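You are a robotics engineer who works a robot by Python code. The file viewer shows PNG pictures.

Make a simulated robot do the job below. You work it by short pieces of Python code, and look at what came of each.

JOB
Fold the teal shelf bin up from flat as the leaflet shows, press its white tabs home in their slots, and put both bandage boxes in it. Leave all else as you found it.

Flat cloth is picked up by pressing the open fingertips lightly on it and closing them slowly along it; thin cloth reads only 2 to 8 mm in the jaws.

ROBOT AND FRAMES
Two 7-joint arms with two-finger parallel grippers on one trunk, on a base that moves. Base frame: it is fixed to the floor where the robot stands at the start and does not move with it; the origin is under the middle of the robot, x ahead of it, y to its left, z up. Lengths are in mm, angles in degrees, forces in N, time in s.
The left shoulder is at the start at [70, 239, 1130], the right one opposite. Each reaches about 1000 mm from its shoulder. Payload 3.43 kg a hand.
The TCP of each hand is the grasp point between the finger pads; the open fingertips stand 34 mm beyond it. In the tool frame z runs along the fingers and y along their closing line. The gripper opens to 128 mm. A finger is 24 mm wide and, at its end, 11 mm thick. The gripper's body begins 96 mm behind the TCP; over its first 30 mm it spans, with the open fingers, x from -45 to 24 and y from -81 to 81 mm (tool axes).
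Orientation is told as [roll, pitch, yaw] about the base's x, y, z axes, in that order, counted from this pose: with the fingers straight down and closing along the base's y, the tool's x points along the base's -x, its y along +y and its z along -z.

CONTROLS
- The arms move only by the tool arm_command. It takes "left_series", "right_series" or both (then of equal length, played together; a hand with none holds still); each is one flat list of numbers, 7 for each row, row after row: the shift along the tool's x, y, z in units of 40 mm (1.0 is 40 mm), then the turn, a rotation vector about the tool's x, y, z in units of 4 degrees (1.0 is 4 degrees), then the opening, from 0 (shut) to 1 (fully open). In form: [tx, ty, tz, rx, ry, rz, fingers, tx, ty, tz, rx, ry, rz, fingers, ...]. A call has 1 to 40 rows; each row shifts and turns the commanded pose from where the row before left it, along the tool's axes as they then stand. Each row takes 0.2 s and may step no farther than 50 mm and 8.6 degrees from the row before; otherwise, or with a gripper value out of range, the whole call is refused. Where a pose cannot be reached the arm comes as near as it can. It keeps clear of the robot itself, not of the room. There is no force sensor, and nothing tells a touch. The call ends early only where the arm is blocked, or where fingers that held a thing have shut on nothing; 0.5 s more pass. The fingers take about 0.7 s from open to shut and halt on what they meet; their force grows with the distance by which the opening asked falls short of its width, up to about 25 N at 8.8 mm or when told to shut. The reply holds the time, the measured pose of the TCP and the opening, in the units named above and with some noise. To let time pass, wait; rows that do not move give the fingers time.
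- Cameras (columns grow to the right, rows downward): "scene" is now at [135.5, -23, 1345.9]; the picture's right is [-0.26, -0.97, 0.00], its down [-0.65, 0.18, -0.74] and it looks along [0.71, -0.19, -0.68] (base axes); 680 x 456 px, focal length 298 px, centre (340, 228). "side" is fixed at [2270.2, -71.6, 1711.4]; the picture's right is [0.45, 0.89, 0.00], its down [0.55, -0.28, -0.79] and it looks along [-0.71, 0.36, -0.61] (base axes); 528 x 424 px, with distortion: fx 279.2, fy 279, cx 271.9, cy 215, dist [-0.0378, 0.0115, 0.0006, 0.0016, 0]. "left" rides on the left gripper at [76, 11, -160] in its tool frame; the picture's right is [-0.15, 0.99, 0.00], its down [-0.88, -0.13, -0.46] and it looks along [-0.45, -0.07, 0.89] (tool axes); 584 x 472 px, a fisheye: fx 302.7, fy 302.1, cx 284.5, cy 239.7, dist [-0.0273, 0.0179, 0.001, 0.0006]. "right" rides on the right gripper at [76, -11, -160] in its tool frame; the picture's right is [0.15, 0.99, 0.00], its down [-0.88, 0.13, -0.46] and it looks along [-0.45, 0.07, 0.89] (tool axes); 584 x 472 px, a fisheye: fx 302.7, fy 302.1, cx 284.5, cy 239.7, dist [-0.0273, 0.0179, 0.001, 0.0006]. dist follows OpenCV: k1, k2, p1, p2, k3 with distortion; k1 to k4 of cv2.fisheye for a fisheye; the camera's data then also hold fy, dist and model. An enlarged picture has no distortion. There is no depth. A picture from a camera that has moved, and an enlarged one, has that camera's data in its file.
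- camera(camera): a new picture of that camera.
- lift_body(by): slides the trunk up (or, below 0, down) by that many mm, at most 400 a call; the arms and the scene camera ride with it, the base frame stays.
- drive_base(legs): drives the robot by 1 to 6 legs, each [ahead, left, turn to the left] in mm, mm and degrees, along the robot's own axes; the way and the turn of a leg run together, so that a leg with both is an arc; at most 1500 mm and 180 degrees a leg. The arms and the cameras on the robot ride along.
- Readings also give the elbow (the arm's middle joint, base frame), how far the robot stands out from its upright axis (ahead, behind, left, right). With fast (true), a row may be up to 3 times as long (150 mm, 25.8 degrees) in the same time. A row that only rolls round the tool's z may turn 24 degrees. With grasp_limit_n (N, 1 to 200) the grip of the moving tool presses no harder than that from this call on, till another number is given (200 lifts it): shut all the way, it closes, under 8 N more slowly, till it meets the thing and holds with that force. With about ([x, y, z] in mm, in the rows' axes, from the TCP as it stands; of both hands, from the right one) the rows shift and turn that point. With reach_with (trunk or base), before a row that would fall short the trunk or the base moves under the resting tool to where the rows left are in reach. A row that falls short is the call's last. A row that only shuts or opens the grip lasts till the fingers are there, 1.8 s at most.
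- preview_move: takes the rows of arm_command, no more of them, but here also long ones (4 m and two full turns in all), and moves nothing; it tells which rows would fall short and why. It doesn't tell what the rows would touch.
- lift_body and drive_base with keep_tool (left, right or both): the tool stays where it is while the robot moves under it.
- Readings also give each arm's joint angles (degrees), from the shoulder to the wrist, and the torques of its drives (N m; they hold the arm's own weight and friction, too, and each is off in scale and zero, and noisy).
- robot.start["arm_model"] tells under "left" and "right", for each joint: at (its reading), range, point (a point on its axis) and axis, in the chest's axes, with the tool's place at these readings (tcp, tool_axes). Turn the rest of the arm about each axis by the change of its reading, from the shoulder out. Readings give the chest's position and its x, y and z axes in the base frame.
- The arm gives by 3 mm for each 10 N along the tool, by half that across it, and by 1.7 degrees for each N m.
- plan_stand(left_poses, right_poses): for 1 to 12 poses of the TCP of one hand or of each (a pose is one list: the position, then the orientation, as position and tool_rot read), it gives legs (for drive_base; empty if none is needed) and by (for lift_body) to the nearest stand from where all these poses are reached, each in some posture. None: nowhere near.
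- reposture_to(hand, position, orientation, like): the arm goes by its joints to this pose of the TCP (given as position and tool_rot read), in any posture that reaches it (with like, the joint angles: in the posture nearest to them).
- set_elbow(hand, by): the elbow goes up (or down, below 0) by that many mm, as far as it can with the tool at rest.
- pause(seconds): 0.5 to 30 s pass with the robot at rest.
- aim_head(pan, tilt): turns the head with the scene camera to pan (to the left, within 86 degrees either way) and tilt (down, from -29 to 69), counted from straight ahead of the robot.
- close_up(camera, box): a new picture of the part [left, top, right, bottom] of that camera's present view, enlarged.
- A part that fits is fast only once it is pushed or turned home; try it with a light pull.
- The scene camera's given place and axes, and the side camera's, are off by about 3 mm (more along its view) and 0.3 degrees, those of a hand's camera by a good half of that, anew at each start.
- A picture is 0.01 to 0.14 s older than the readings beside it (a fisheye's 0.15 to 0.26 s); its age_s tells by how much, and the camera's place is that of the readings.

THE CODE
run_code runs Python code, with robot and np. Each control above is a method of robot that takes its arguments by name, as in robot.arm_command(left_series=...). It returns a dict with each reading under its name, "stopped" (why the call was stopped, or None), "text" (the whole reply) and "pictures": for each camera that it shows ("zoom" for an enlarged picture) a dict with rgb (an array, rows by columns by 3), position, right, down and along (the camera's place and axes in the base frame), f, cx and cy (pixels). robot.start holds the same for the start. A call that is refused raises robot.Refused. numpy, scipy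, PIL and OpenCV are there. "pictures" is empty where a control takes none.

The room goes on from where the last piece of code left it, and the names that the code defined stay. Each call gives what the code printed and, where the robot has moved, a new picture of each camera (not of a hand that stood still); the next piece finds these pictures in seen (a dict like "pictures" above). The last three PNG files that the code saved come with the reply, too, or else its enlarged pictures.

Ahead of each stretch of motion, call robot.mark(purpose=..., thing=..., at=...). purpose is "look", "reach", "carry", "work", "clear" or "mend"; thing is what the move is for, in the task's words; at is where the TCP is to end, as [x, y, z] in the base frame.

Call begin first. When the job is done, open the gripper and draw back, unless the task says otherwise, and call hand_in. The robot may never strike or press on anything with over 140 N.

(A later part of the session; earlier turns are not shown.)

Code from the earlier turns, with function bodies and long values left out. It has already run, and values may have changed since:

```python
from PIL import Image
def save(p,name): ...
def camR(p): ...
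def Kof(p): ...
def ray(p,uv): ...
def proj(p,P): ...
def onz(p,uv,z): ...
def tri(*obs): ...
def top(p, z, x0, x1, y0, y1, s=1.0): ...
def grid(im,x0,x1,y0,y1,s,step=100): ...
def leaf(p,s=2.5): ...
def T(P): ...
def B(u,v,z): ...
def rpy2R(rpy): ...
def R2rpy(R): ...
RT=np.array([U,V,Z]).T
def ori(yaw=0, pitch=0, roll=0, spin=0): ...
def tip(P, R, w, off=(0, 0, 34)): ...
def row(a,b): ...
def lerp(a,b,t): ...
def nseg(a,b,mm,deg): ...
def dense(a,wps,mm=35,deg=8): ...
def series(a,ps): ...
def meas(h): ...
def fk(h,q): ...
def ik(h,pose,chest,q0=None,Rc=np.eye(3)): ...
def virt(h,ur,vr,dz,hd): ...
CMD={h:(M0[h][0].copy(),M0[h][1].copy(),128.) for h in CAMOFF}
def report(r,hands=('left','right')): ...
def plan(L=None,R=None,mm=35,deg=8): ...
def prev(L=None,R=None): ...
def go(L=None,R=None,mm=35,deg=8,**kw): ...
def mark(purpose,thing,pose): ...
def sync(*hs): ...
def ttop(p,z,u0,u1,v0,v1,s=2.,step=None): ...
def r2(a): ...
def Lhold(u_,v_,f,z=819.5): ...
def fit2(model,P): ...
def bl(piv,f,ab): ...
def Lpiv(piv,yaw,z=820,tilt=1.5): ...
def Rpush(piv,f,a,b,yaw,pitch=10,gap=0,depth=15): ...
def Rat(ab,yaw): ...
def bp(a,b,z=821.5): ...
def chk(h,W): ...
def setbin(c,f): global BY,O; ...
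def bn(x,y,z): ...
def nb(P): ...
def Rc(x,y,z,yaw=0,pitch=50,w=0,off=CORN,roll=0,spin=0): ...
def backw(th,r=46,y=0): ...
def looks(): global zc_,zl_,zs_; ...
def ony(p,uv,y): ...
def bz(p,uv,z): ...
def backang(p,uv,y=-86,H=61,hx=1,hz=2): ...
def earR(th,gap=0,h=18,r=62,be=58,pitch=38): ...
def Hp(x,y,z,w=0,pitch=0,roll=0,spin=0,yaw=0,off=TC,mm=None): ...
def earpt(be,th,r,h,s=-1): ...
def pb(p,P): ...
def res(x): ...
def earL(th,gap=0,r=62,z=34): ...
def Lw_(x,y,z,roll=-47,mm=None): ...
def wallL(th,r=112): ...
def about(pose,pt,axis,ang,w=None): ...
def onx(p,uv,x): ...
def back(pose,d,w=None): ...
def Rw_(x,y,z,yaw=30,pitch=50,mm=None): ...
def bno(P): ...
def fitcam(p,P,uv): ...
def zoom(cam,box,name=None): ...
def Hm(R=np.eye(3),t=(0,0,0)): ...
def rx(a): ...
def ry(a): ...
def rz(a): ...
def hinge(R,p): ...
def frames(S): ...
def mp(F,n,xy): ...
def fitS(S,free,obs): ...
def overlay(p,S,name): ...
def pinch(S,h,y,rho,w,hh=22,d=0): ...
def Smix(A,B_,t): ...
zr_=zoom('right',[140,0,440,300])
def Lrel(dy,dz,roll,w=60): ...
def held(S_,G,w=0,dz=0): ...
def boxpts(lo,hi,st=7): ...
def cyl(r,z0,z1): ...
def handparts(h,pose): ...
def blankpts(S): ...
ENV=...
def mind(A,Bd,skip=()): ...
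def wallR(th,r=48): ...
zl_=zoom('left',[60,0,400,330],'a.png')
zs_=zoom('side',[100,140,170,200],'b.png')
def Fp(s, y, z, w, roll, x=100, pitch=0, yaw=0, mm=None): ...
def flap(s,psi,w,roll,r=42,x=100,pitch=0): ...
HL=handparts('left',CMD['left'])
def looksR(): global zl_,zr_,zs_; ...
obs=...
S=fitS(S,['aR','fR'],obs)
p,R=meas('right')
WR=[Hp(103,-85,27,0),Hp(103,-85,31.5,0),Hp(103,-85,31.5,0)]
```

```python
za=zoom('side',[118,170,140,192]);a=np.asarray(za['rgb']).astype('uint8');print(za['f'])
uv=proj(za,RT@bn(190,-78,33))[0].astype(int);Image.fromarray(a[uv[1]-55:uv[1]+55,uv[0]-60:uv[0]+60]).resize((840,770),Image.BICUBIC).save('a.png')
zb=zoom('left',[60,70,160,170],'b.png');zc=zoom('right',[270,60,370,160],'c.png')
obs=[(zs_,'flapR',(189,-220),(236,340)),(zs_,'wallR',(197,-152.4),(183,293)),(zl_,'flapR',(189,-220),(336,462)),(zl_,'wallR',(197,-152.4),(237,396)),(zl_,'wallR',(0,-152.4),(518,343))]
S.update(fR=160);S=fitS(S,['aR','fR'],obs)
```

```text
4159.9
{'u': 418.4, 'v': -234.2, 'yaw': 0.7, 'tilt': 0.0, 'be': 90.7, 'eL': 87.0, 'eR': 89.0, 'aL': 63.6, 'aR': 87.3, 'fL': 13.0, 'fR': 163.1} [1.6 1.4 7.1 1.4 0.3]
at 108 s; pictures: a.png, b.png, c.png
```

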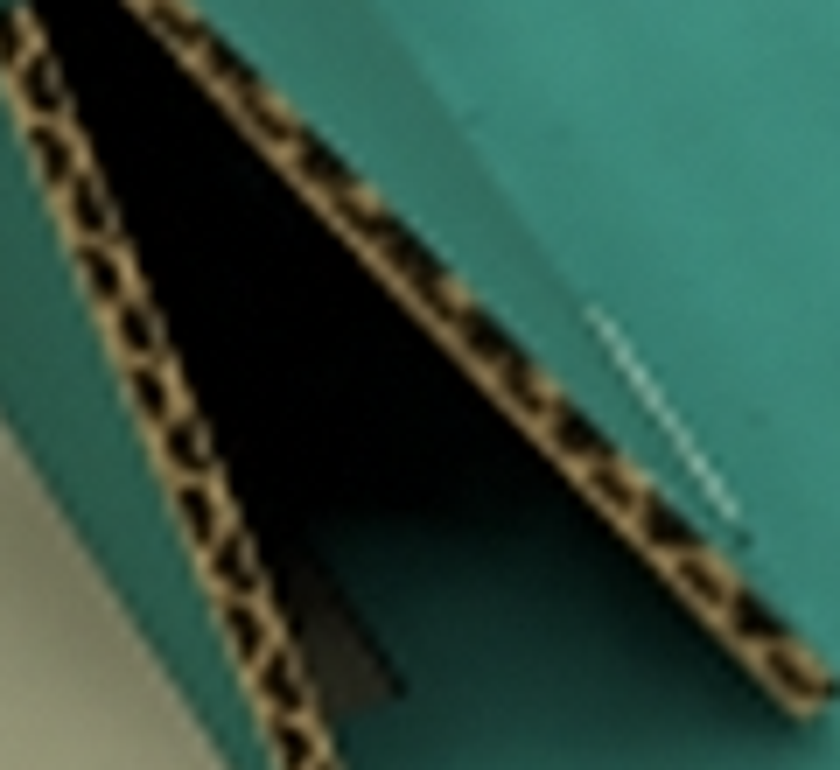

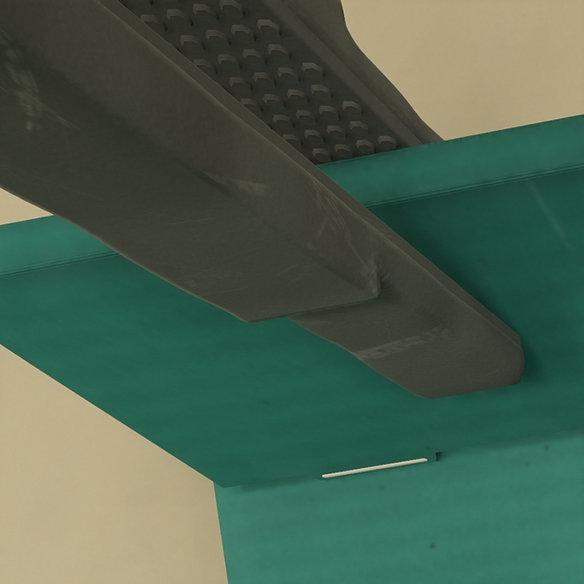

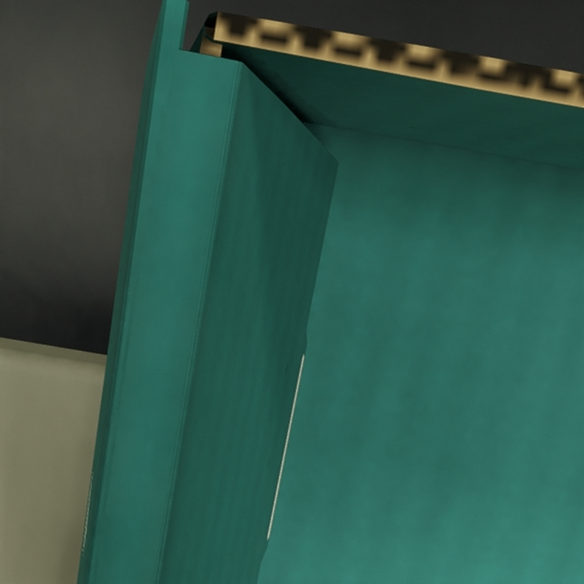

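```python
WR=[Hp(103,-77,31.5,34),Hp(103,-76,31,36),Hp(101,-76,19,36),Hp(99,-76,7.5,36)]
go(R=WR,mm=14)
zoom('left',[60,70,160,170],'b.png');zoom('side',[110,160,150,195],'a.png')
```

```text
t 109.5 stopped None chest [-143.7 -195.4 1130.3]
right tip [ 518.7 -306.3  828. ] err [0.4 2.8 0.8] rot [-0.   0.1  0.3] w 36.4 q [ 100.   -2. -114.   67.  -70.   72. -134.] tq [27.6  2.1  9.  -1.3 -0.   0.2  0. ] elbow [ 269. -520. 1192.]
at 109 s; pictures: scene, right, side, b.png, a.png
```

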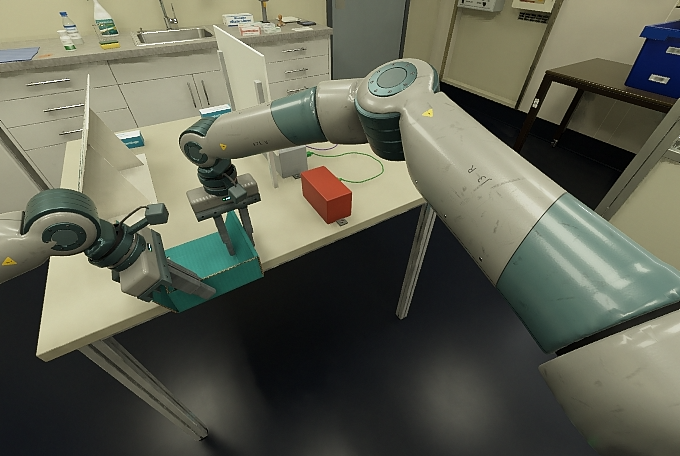

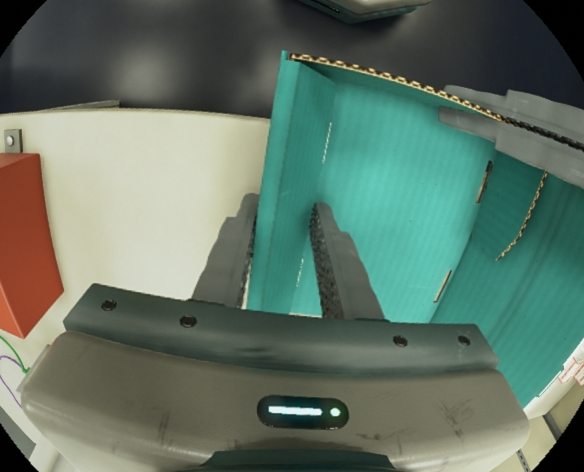

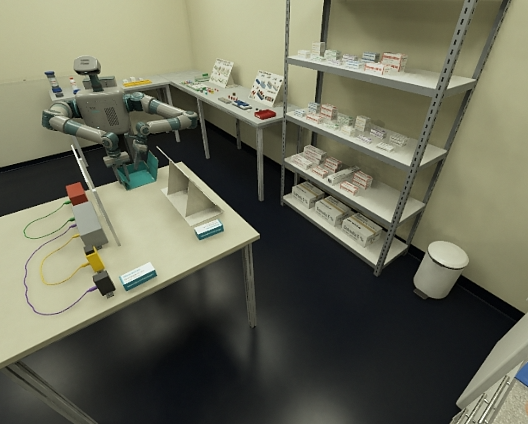

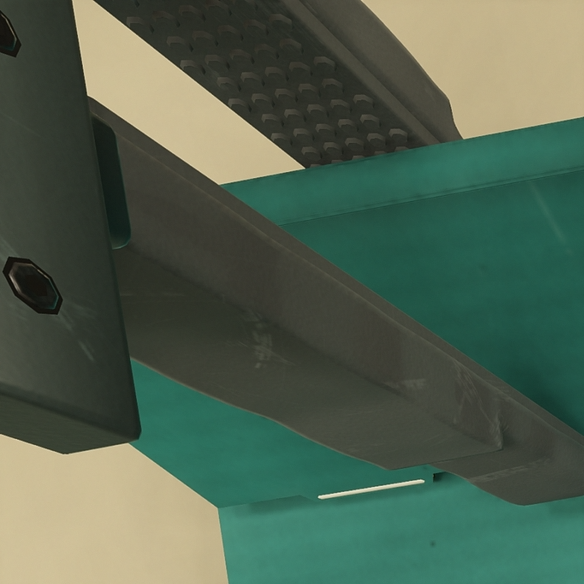

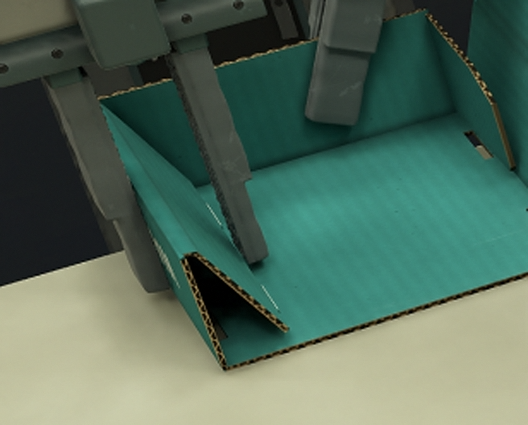

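```python
WR=[Hp(99,-79,8,28,0,0.5),Hp(99,-81,8.5,20,0,2),Hp(99,-83,9,12,0,4),Hp(99,-85,9,0,0,4)]
mark('work','white tabs of the right flap',WR[-1]);go(R=WR,mm=14)
zoom('left',[60,70,160,170],'b.png');zoom('side',[110,160,150,195],'a.png');zoom('right',[250,40,370,160],'c.png')
```

```text
t 111.1 stopped None chest [-143.6 -195.5 1130.4]
right tip [ 518.9 -317.8  828.4] err [ 0.3  0.6 -0.3] rot [-0.6 -0.3 -0.2] w 11.3 q [ 100.    2. -113.   68.  -70.   70. -135.] tq [28.6 -0.3 11.  -0.5  1.1  0.1 -0.1] elbow [ 266. -546. 1190.]
at 111 s; pictures: scene, right, side, b.png, a.png, c.png
```

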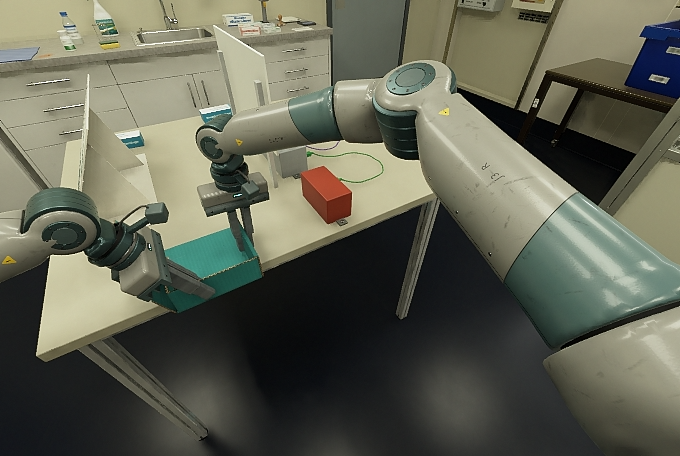

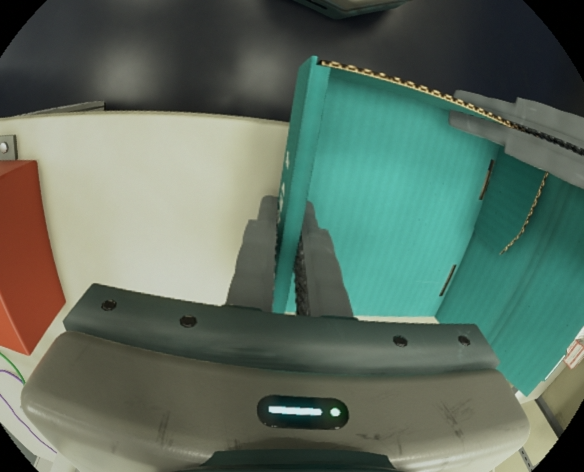

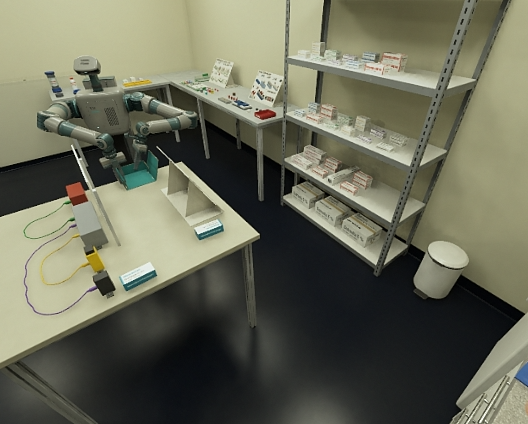

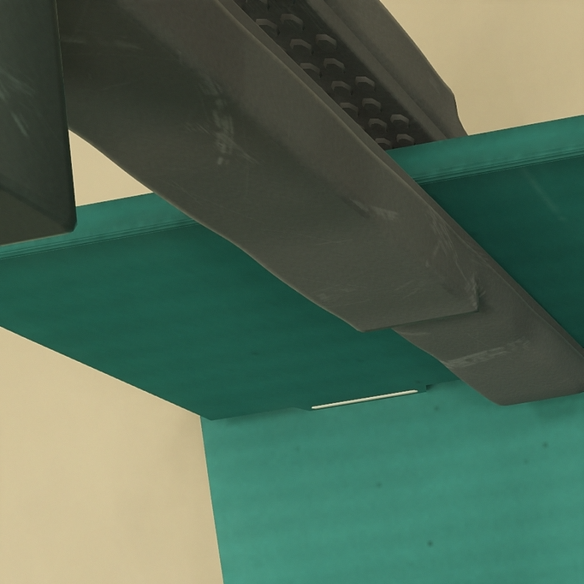

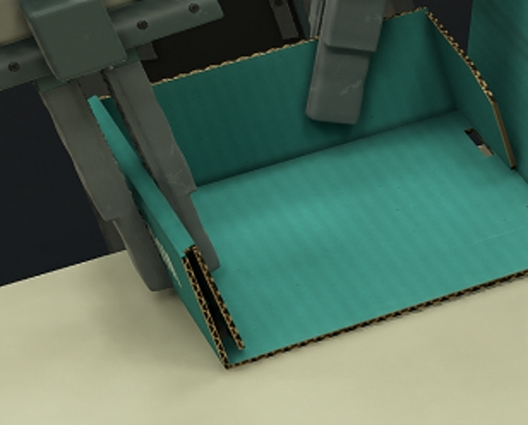

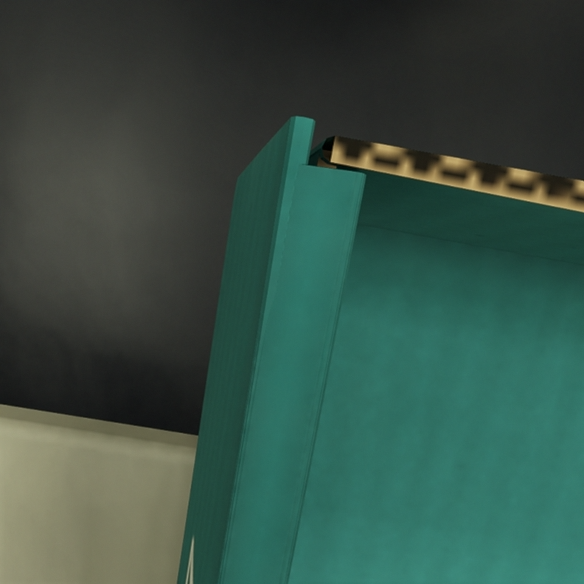

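```python
WR=[Hp(99,-86,9,0,0,2),Hp(99,-86.5,8.5,0,0,0),Hp(99,-86.5,8,0,0,0)]
go(R=WR,mm=14)
zoom('left',[60,70,200,170],'b.png');zoom('side',[110,160,150,195],'a.png');zoom('right',[250,40,370,160],'c.png')
```

```text
t 111.9 stopped None chest [-143.6 -195.2 1130.4]
right tip [ 517.7 -319.2  828.5] err [-0.7  0.2  0.8] rot [ 0.3 -0.  -0.2] w 8.7 q [ 100.   -0. -114.   68.  -71.   72. -134.] tq [27.   0.6 10.   0.1  0.8  0.1 -0.2] elbow [ 269. -536. 1194.]
at 112 s; pictures: scene, right, side, b.png, a.png, c.png
```

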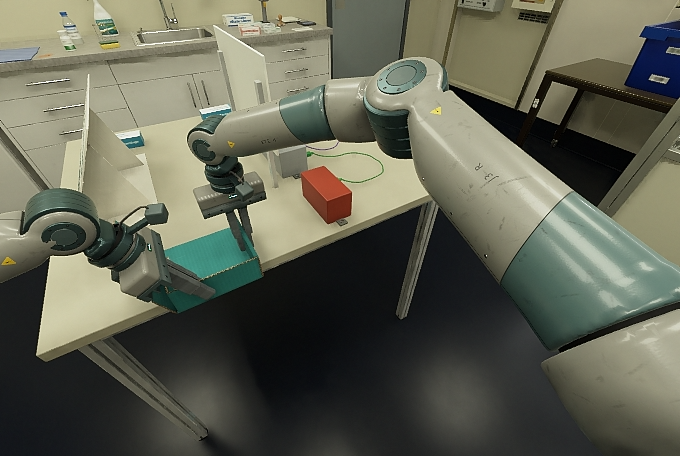

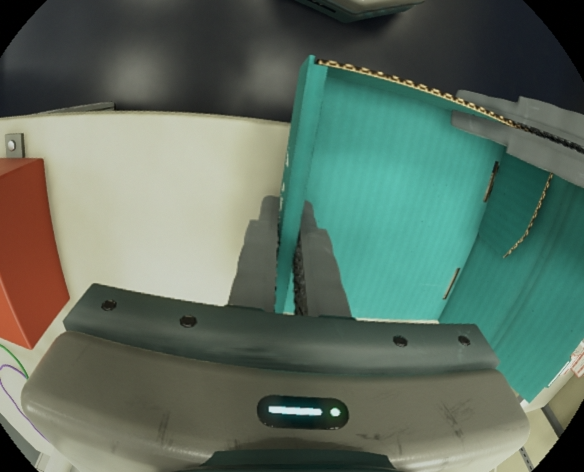

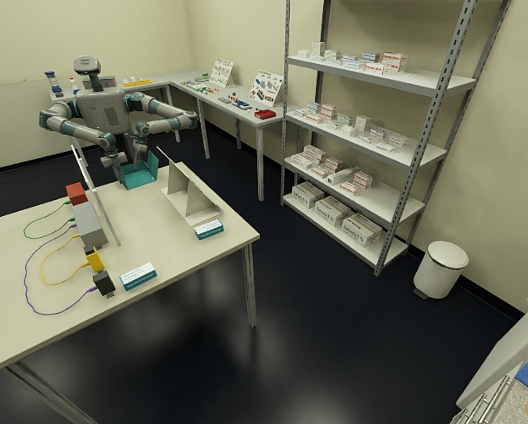

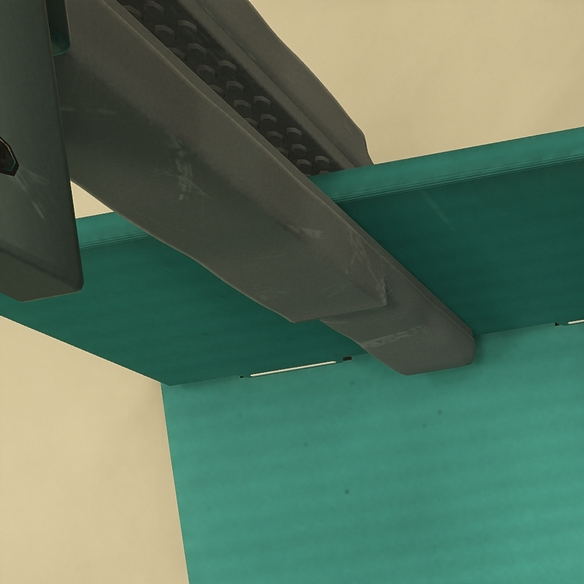

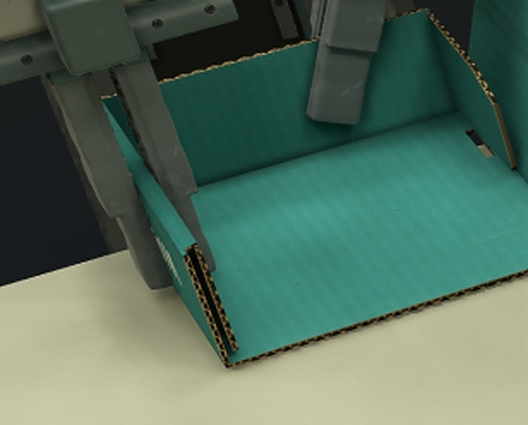

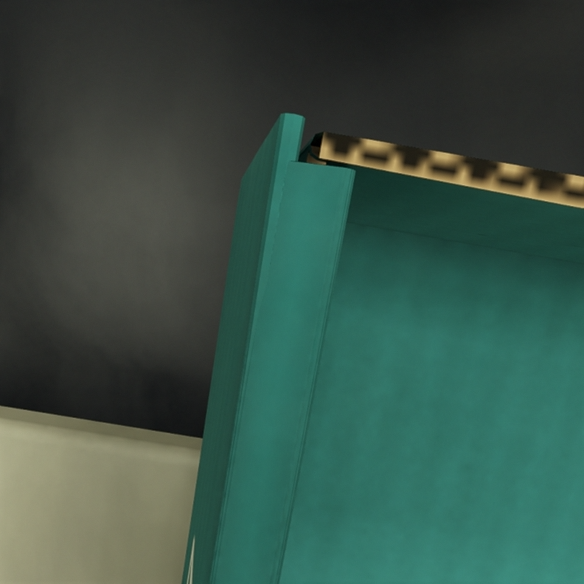

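```python
def crop(cam,P,half=60,size=500):
    p0=robot.camera(camera=cam)['pictures'][cam];c_=proj(p0,RT@bn(*P))[0];H_,W_=p0['rgb'].shape[:2]
    d={'side':12,'scene':20}.get(cam,25);c_=np.clip(c_,d,[W_-d,H_-d])
    z=zoom(cam,[c_[0]-d,c_[1]-d,c_[0]+d,c_[1]+d]);uv=proj(z,RT@bn(*P))[0]
    hp=half*z['f']/np.linalg.norm(z['position']-RT@bn(*P))
    return np.asarray(Image.fromarray(np.asarray(z['rgb']).astype('uint8')).crop((uv[0]-hp,uv[1]-hp,uv[0]+hp,uv[1]+hp)).resize((size,size),Image.BICUBIC))
def montage(L,name): Image.fromarray(np.hstack([crop(*a) for a in L])).save(name)
montage([('left',(47,-81,4),21),('left',(150,-81,4),22)],'a.png');montage([('side',(193,-85,58),16),('side',(193,-85,8),16)],'b.png');montage([('scene',(2,-85,55),25),('left',(8,-85,62),15)],'c.png')
```

```text
at 112 s; pictures: a.png, b.png, c.png
```

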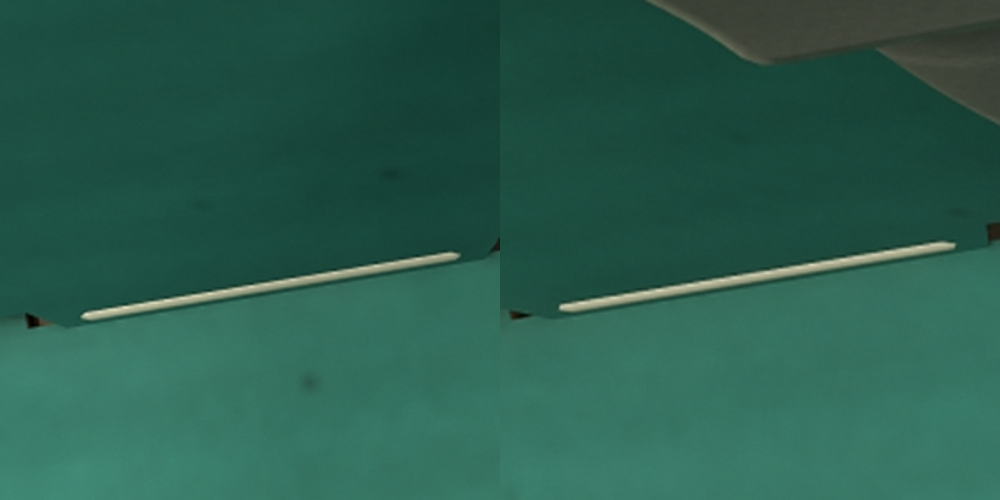

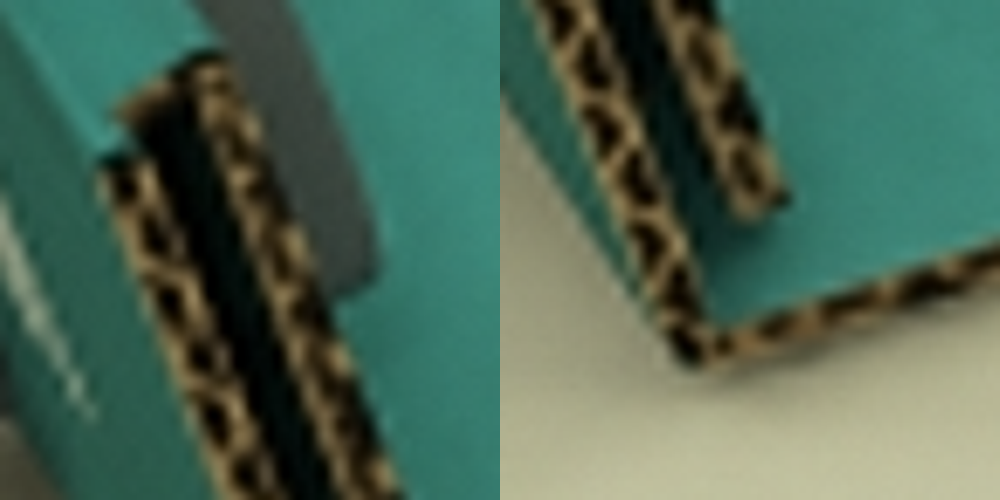

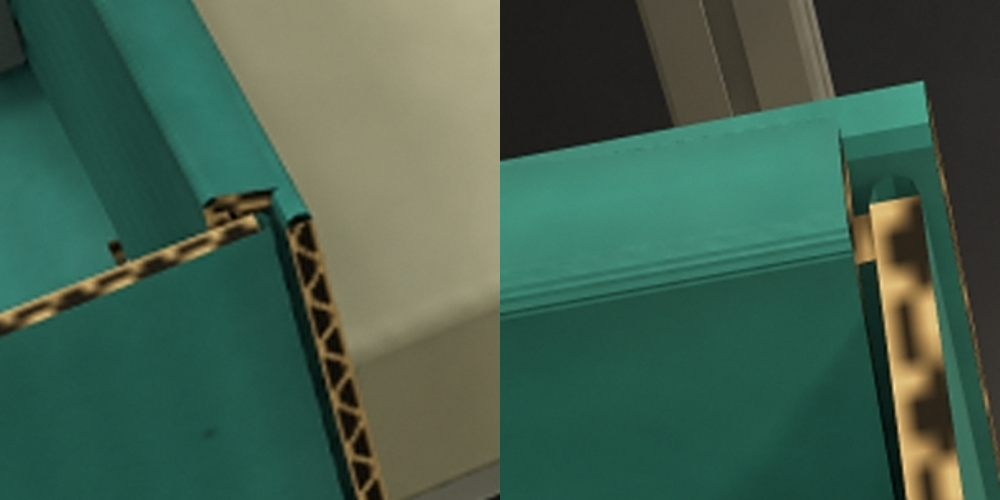

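```python
WR=[Hp(99,-86.5,8,0),Hp(99,-86.5,5,0),Hp(99,-86.5,2,0),Hp(99,-86.5,-1,0),Hp(99,-86.5,-3,0)]
mark('work','white tabs of the right flap',WR[-1]);go(R=WR,mm=14,grasp_limit_n=12)
montage([('left',(47,-81,4),21),('left',(150,-81,4),22)],'a.png');montage([('side',(193,-85,58),16),('side',(193,-85,8),16)],'b.png');montage([('scene',(2,-85,55),25),('left',(8,-85,62),15)],'c.png')
```

```text
t 113.5 stopped None chest [-146.1 -195.8 1129.7]
right tip [ 518.7 -318.4  826. ] err [0.2 1.  9.3] rot [ 0.3 -0.1  0.1] w 9.3 q [ 100.   -0. -114.   67.  -71.   72. -135.] tq [19.  -0.6  6.3  0.5  0.3 -0.7 -0.2] elbow [ 269. -535. 1192.]
at 114 s; pictures: scene, right, side, a.png, b.png, c.png
```

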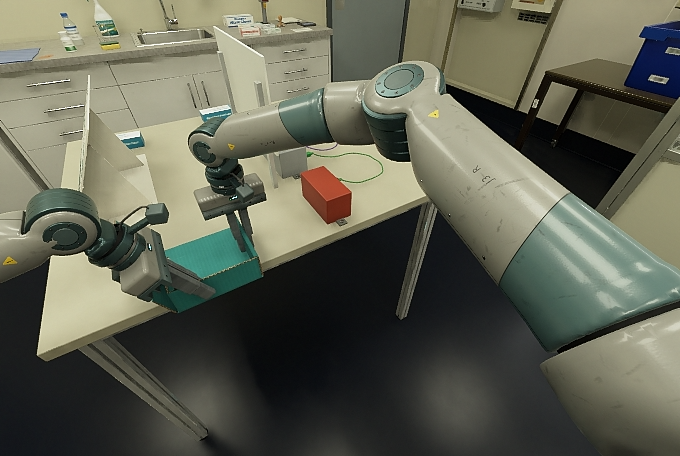

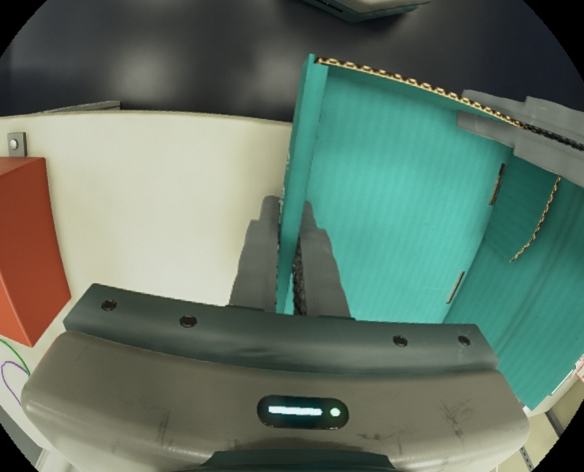

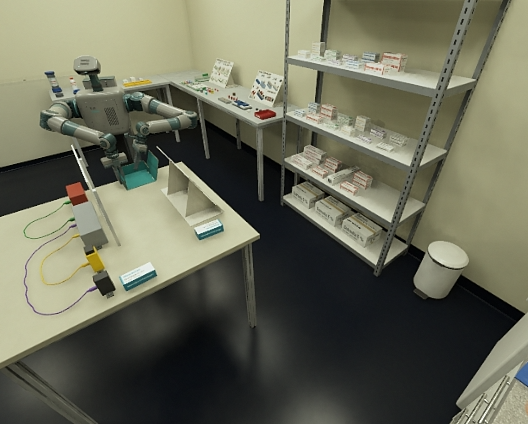

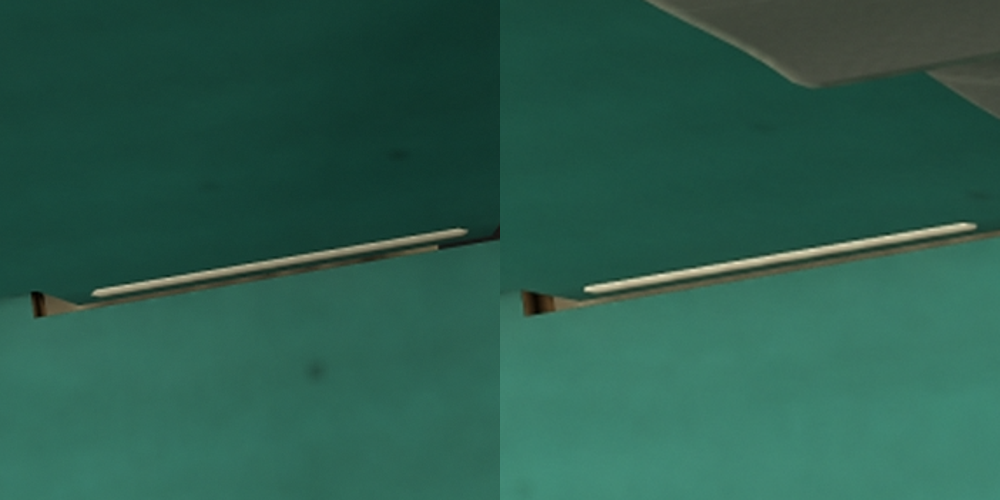

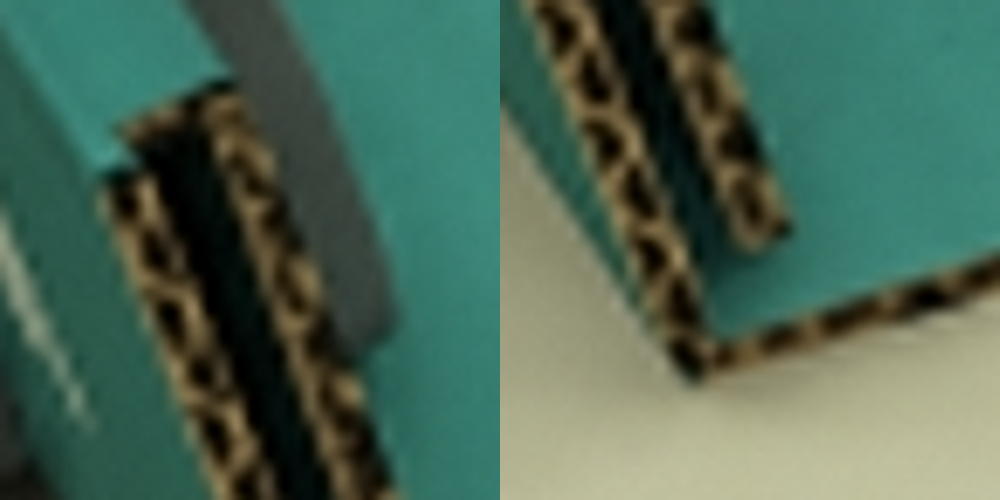

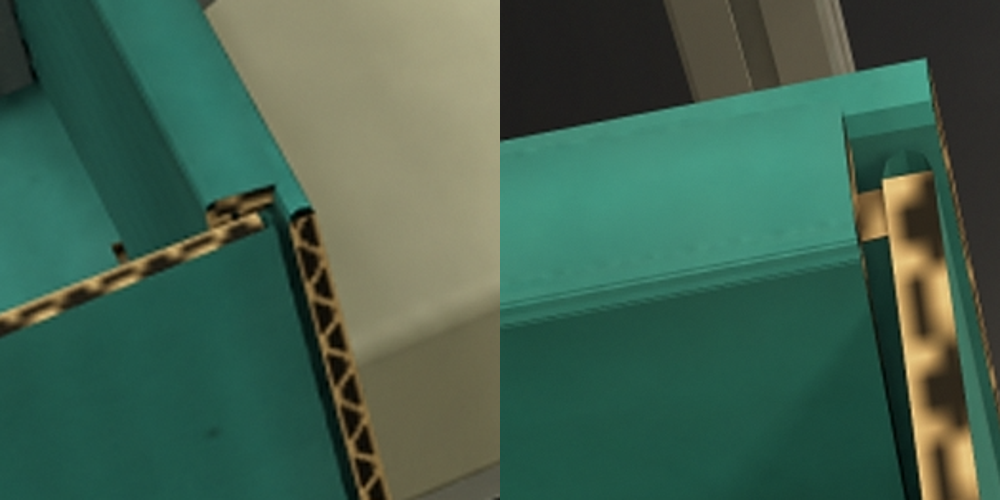

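```python
def tabsR():
    montage([('left',(47,-81,4),21),('left',(150,-81,4),22)],'a.png');montage([('side',(193,-85,58),16),('side',(193,-85,8),16)],'b.png');montage([('scene',(2,-85,55),25),('left',(8,-85,62),15)],'c.png')
WR=[Hp(99,-86.5,-6,0),Hp(99,-86.5,-9,0)]
go(R=WR,mm=14)
tabsR()
```

```text
t 114.2 stopped None chest [-146.5 -195.7 1129.8]
right tip [ 519.  -318.1  822.6] err [ 0.5  1.2 11.9] rot [ 0.4 -0.2 -0. ] w 9.3 q [  99.   -0. -114.   67.  -71.   72. -135.] tq [15.9 -0.4  4.2  0.8  0.1 -0.4 -0.2] elbow [ 268. -530. 1189.]
at 114 s; pictures: scene, side, a.png, b.png, c.png
```

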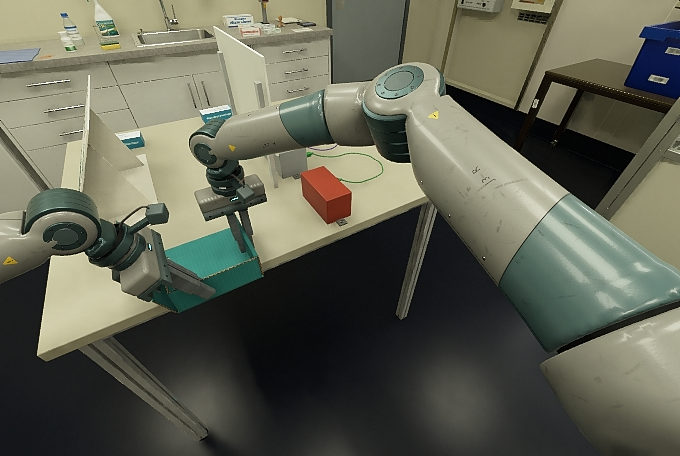

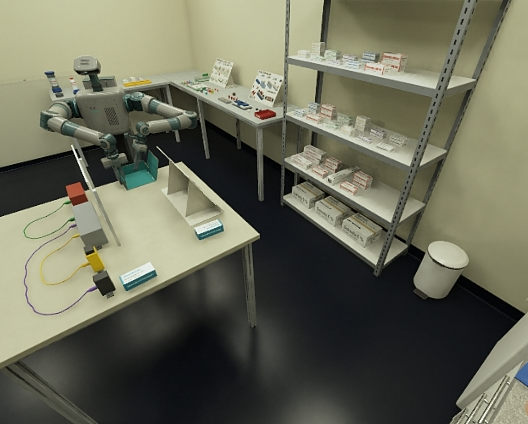

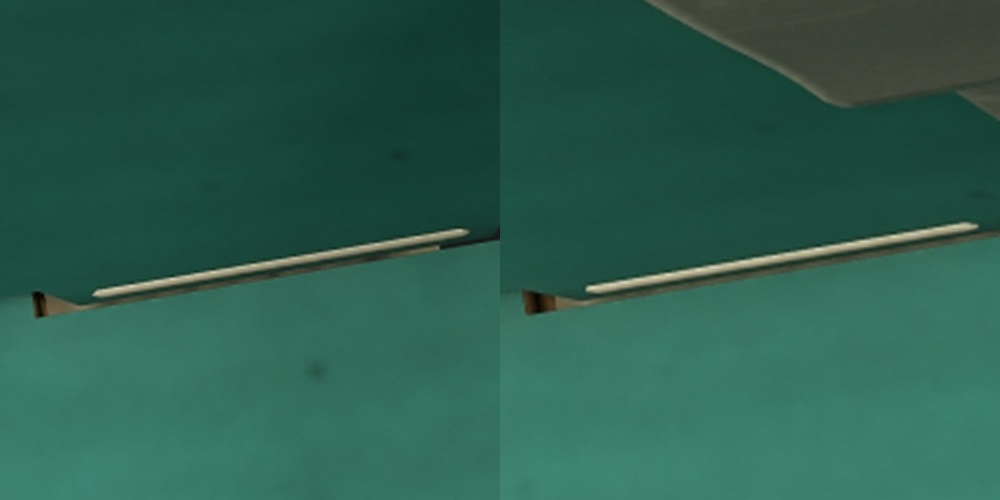

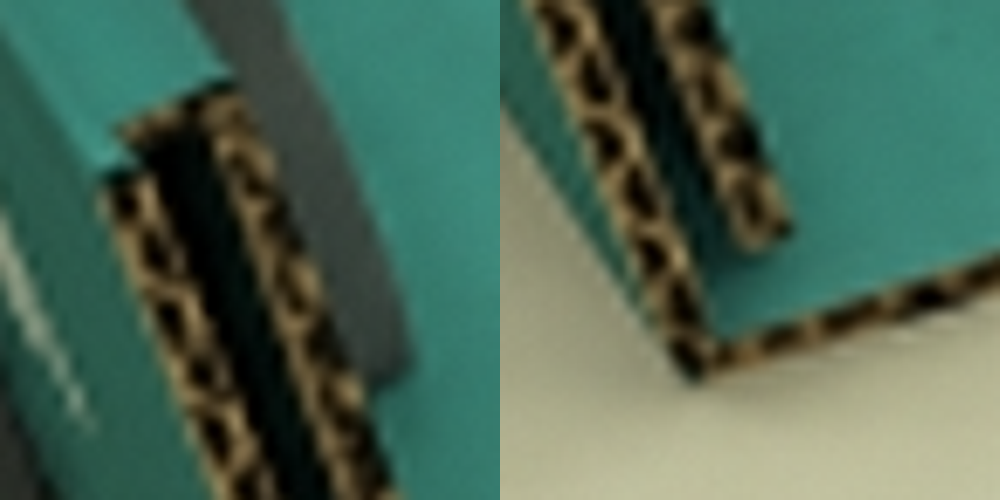

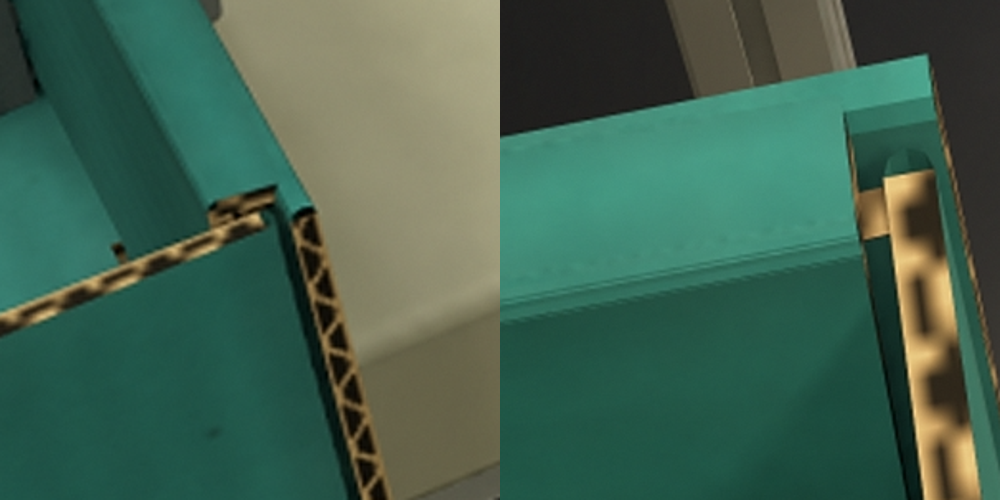

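```python
S.update(aR=90,fR=180,eR=90,aL=67,fL=6)
RH=Hp(99,-86,-1,0)
sync('left');LP=CMD['left'][:2]+(0,);CMD['left']=LP
def up(p,d,w): return (p[0]+np.array(d,float),p[1],w)
WLa=[up(LP,(-2,0,0),26),up(LP,(-2,0,3),26),up(LP,(-2,0,28),26),up(LP,(-2,2,56),26)]
WLb=[Hp(35,50,130,10,0,-26,70),Hp(95,115,156,0,0,-28,38),Hp(140,152,146,0,0,-30,14),Fp(1,150,108,0,30,165)]
BP=blankpts(S);HR=handparts('right',Hp(99,-86,3,9))
for w in WLa+dense(WLa[-1],WLb): 
    H=handparts('left',w);print(mind(H,BP)[:2],mind(H,HR)[0],mind(H,ENV)[0])
WL2=[Fp(1,122,108,0,30,165),Fp(1,96,111,8,30,165)]+[flap(1,p_,w,ro,x=165) for p_,w,ro in ((20,18,30),(38,30,30),(56,42,29),(72,52,28),(88,58,26),(102,58,24))]
WL3=[flap(1,p_,w,ro,r=r_,x=165) for p_,w,ro,r_ in ((113,55,20,42),(124,50,15,43),(135,45,10,45),(145,40,5,48),(152,37,2,52))]+[Hp(165,74,9,36)]
for w in WL2+WL3: 
    H=handparts('left',w);print(nb(w[0]+w[1]@[0,-w[2]/2,34]),nb(w[0]+w[1]@[0,w[2]/2,34]),mind(H,HR)[0],mind(H,ENV)[0])
if prev(L=WLa+WLb+WL2+WL3+[Hp(165,85,9,0)],R=[RH]):
    go(R=[RH],grasp_limit_n=200)
    mark('reach','left flap of the shelf bin',WLb[-1]);go(L=WLa+WLb,mm=30)
def looksL():
    global zl_,zs_,zr_
    zl_=zoom('left',[60,20,400,340],'a.png');zs_=zoom('side',[100,140,170,200],'b.png');zr_=zoom('right',[270,40,584,420],'c.png')
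looksL()
```

```text
[(10, 'f-', 'back'), (11, 'body', 'flapL')] (66, 'body', 'body') (237, 'body', 'leaf')
[(10, 'f-', 'back'), (12, 'body', 'flapL')] (66, 'body', 'body') (236, 'body', 'leaf')
[(10, 'f-', 'back'), (16, 'f+', 'back')] (66, 'body', 'body') (235, 'body', 'leaf')
[(13, 'f-', 'back'), (18, 'f+', 'back')] (63, 'f-', 'body') (234, 'body', 'leaf')
[(26, 'f+', 'back'), (34, 'f-', 'back')] (60, 'f-', 'body') (219, 'body', 'leaf')
[(43, 'f+', 'back'), (54, 'f+', 'earL')] (54, 'f-', 'body') (205, 'body', 'leaf')
[(60, 'f+', 'flapL'), (64, 'f+', 'back')] (54, 'f-', 'body') (193, 'body', 'leaf')
[(51, 'f+', 'flapL'), (59, 'f-', 'flapL')] (61, 'f-', 'body') (182, 'body', 'leaf')
[(41, 'f+', 'flapL'), (50, 'f-', 'flapL')] (72, 'f-', 'body') (172, 'body', 'leaf')
[(32, 'f+', 'flapL'), (41, 'f-', 'flapL')] (84, 'f-', 'body') (163, 'body', 'leaf')
[(25, 'f+', 'flapL'), (34, 'f-', 'flapL')] (98, 'f-', 'body') (156, 'body', 'leaf')
[(24, 'f+', 'flapL'), (30, 'f-', 'flapL')] (112, 'f-', 'body') (151, 'body', 'leaf')
[(22, 'f+', 'flapL'), (26, 'f-', 'flapL')] (121, 'f-', 'body') (146, 'body', 'leaf')
[(23, 'f+', 'flapL'), (24, 'f-', 'flapL')] (131, 'f-', 'body') (142, 'body', 'leaf')
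[(25, 'f+', 'flapL'), (25, 'f-', 'flapL')] (141, 'f-', 'body') (139, 'body', 'leaf')
[(28, 'f+', 'flapL'), (28, 'f-', 'flapL')] (151, 'f-', 'body') (136, 'body', 'leaf')
[(11, 'f-', 'flapL'), (19, 'f+', 'flapL')] (155, 'f-', 'body') (128, 'body', 'leaf')
[(15, 'f-', 'flapL'), (26, 'f+', 'flapL')] (160, 'f-', 'body') (115, 'body', 'leaf')
[165.  126.8 105.2] [165.  126.8 105.2] (133, 'f-', 'body') (103, 'body', 'leaf')
[165.  100.8 108.2] [165.  107.7 104.2] (108, 'f-', 'body') (98, 'body', 'leaf')
[165.   82.2 109.6] [165.   97.7 100.6] (90, 'f-', 'body') (96, 'body', 'leaf')
[165.   68.  103.4] [165.   94.   88.4] (79, 'f-', 'body') (96, 'body', 'leaf')
[165.   56.6  92.9] [165.   93.4  72.6] (74, 'f-', 'body') (96, 'body', 'leaf')
[165.   50.5  82.7] [165.   96.5  58.2] (73, 'f-', 'body') (96, 'body', 'leaf')
[165.   47.4  72. ] [165.   99.5  46.6] (70, 'f-', 'body') (96, 'body', 'leaf')
[165.   46.9  62.2] [165.   99.9  38.7] (71, 'f-', 'body') (96, 'body', 'leaf')
[165.   48.2  54.6] [165.   99.8  35.8] (62, 'body', 'body') (95, 'body', 'leaf')
[165.   50.   46.8] [165.   98.3  33.9] (49, 'body', 'body') (90, 'body', 'leaf')
[165.   52.7  38.6] [165.   97.   30.8] (38, 'body', 'body') (87, 'body', 'leaf')
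[165.   56.1  30.5] [165.  96.  27.] (29, 'body', 'body') (87, 'body', 'leaf')
[165.   58.6  23.3] [165.   95.6  22. ] (24, 'body', 'body') (89, 'body', 'leaf')
[165.  56.   9.] [165.  92.   9.] (19, 'body', 'body') (91, 'body', 'leaf')
preview: every row is in reach
t 114.9 stopped None chest [-143.9 -195.9 1129.8]
right tip [ 518.4 -318.6  822.3] err [-0.1  0.4  3.6] rot [ 0.2 -0.2 -0.1] w 8.6 q [ 100.   -0. -115.   68.  -70.   71. -134.] tq [23.6 -0.   7.9  1.1  1.   0.3  0. ] elbow [ 268. -532. 1195.]
t 119.2 stopped None chest [-145.8 -194.9 1133.1]
left tip [580.8 -77.5 922.5] err [-0.8  0.2 -2.5] rot [-0.2 -0.2 -0.4] w 0.0 q [  74.   56.  -62.   90.  -79.   82. -132.] tq [23.6  6.4  9.9  1.   0.1 -0.7  0.4] elbow [ 323.  273. 1077.]
at 119 s; pictures: scene, left, side, a.png, b.png, c.png
```

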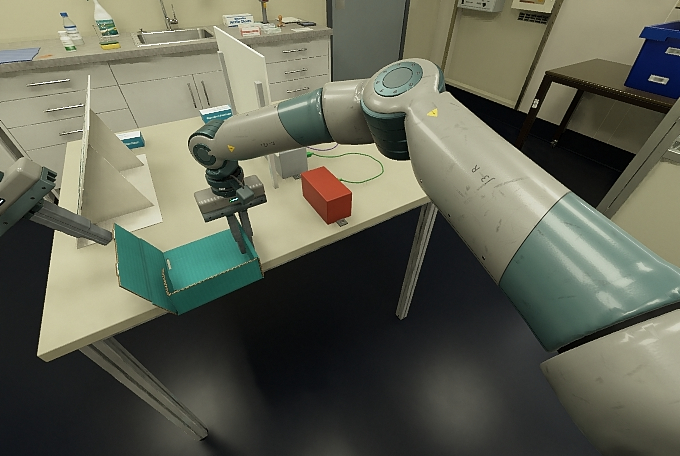

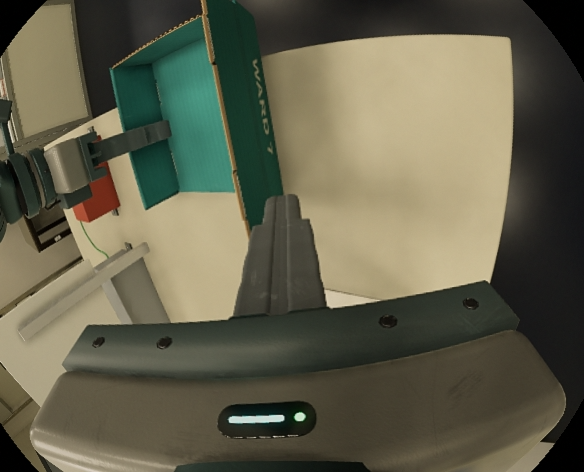

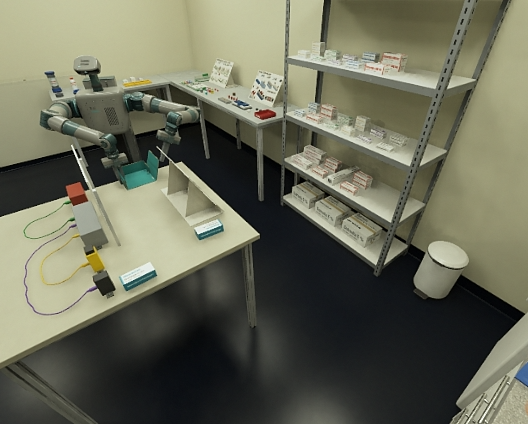

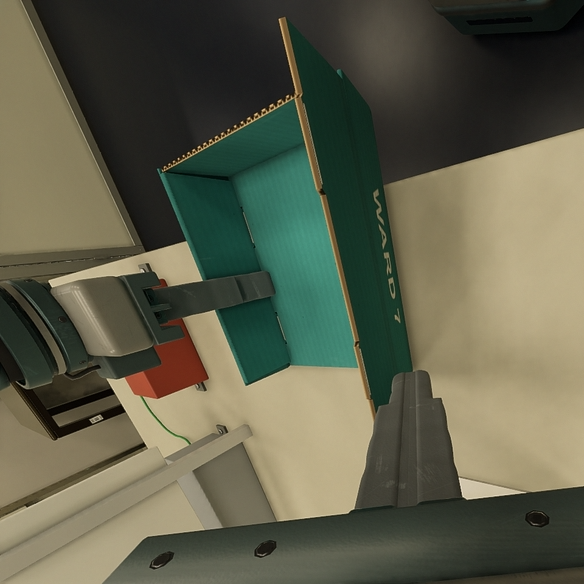

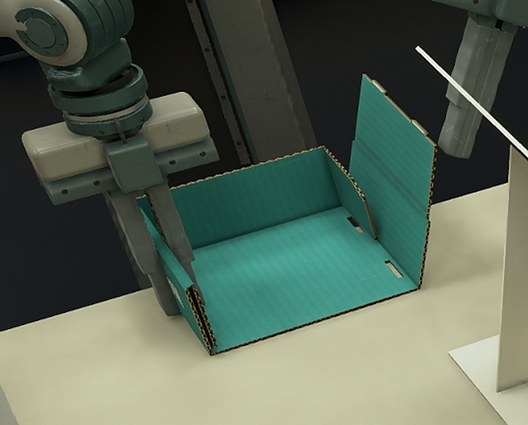

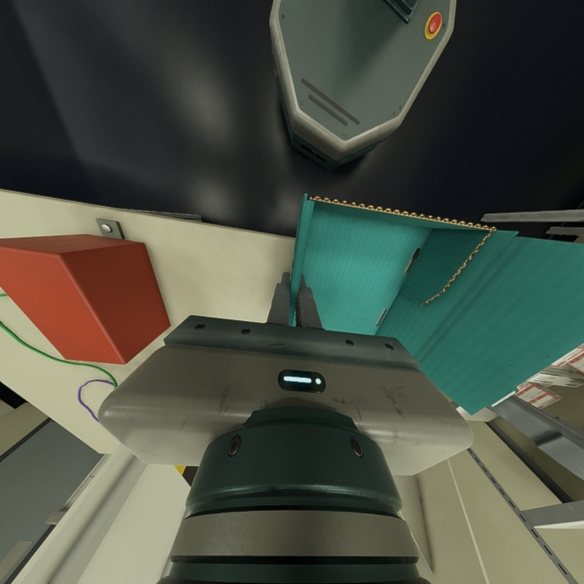

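```python
obs=[(zs_,'floor',(195,88.7),(420,288)),(zs_,'floor',(195,-88.7),(212,353)),(zs_,'flapL',(189,220),(436,146)),(zs_,'flapL',(7,220),(364,74)),(zs_,'back',(-62,85.5),(324,147)),
(zl_,'flapL',(7,220),(282,19)),(zl_,'wallR',(0,-152.4),(159,170)),(zl_,'wallR',(197,-152.4),(245,385)),(zl_,'flapR',(189,-220),(290,363)),
(zr_,'back',(-62,85.5),(494,230)),(zr_,'wallR',(0,-152.4),(305,194)),(zr_,'flapL',(189,220),(470,415)),(zr_,'floor',(168.3,82.4),(377,324)),(zr_,'earL',(-43,178),(422,305))]
S=fitS(S,['u','v','yaw','be','aL','fL','eL'],obs)
O=np.array([S['u'],S['v'],819.7]);BY=S['yaw']
WL2=[Fp(1,122,110,0,30,165),Fp(1,96,112,8,30,165)]+[flap(1,p_,w,ro,x=165) for p_,w,ro in ((20,18,30),(38,30,30),(56,42,29),(72,52,28),(88,58,26),(102,58,24))]
mark('work','left flap of the shelf bin',WL2[-1]);go(L=WL2,mm=18)
def looksL():
    global zl_,zs_,zr_
    zl_=zoom('left',[150,0,420,340],'a.png');zs_=zoom('side',[100,140,170,200],'b.png');zr_=zoom('right',[400,80,584,360],'c.png')
looksL()
```

```text
{'u': 414.2, 'v': -235.6, 'yaw': 1.3, 'tilt': 0.0, 'be': 94.0, 'eL': 85.5, 'eR': 90.0, 'aL': 58.2, 'aR': 90.0, 'fL': 20.8, 'fR': 180.0} [0.8 2.8 1.8 3.1 2.3 0.1 1.4 2.1 1.4 3.  3.1 3.8 1.7 2. ]
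t 121.8 stopped None chest [-145.  -195.7 1131.7]
left tip [ 579.6 -160.2  872.8] err [ 2.  -1.3  2.5] rot [-0.5 -0.3  0. ] w 58.6 q [  75.   47.  -68.   90.  -87.   80. -122.] tq [24.5  6.3  8.9  1.3 -0.4 -0.2  0.6] elbow [ 361.  212. 1064.]
at 122 s; pictures: scene, left, side, a.png, b.png, c.png
```

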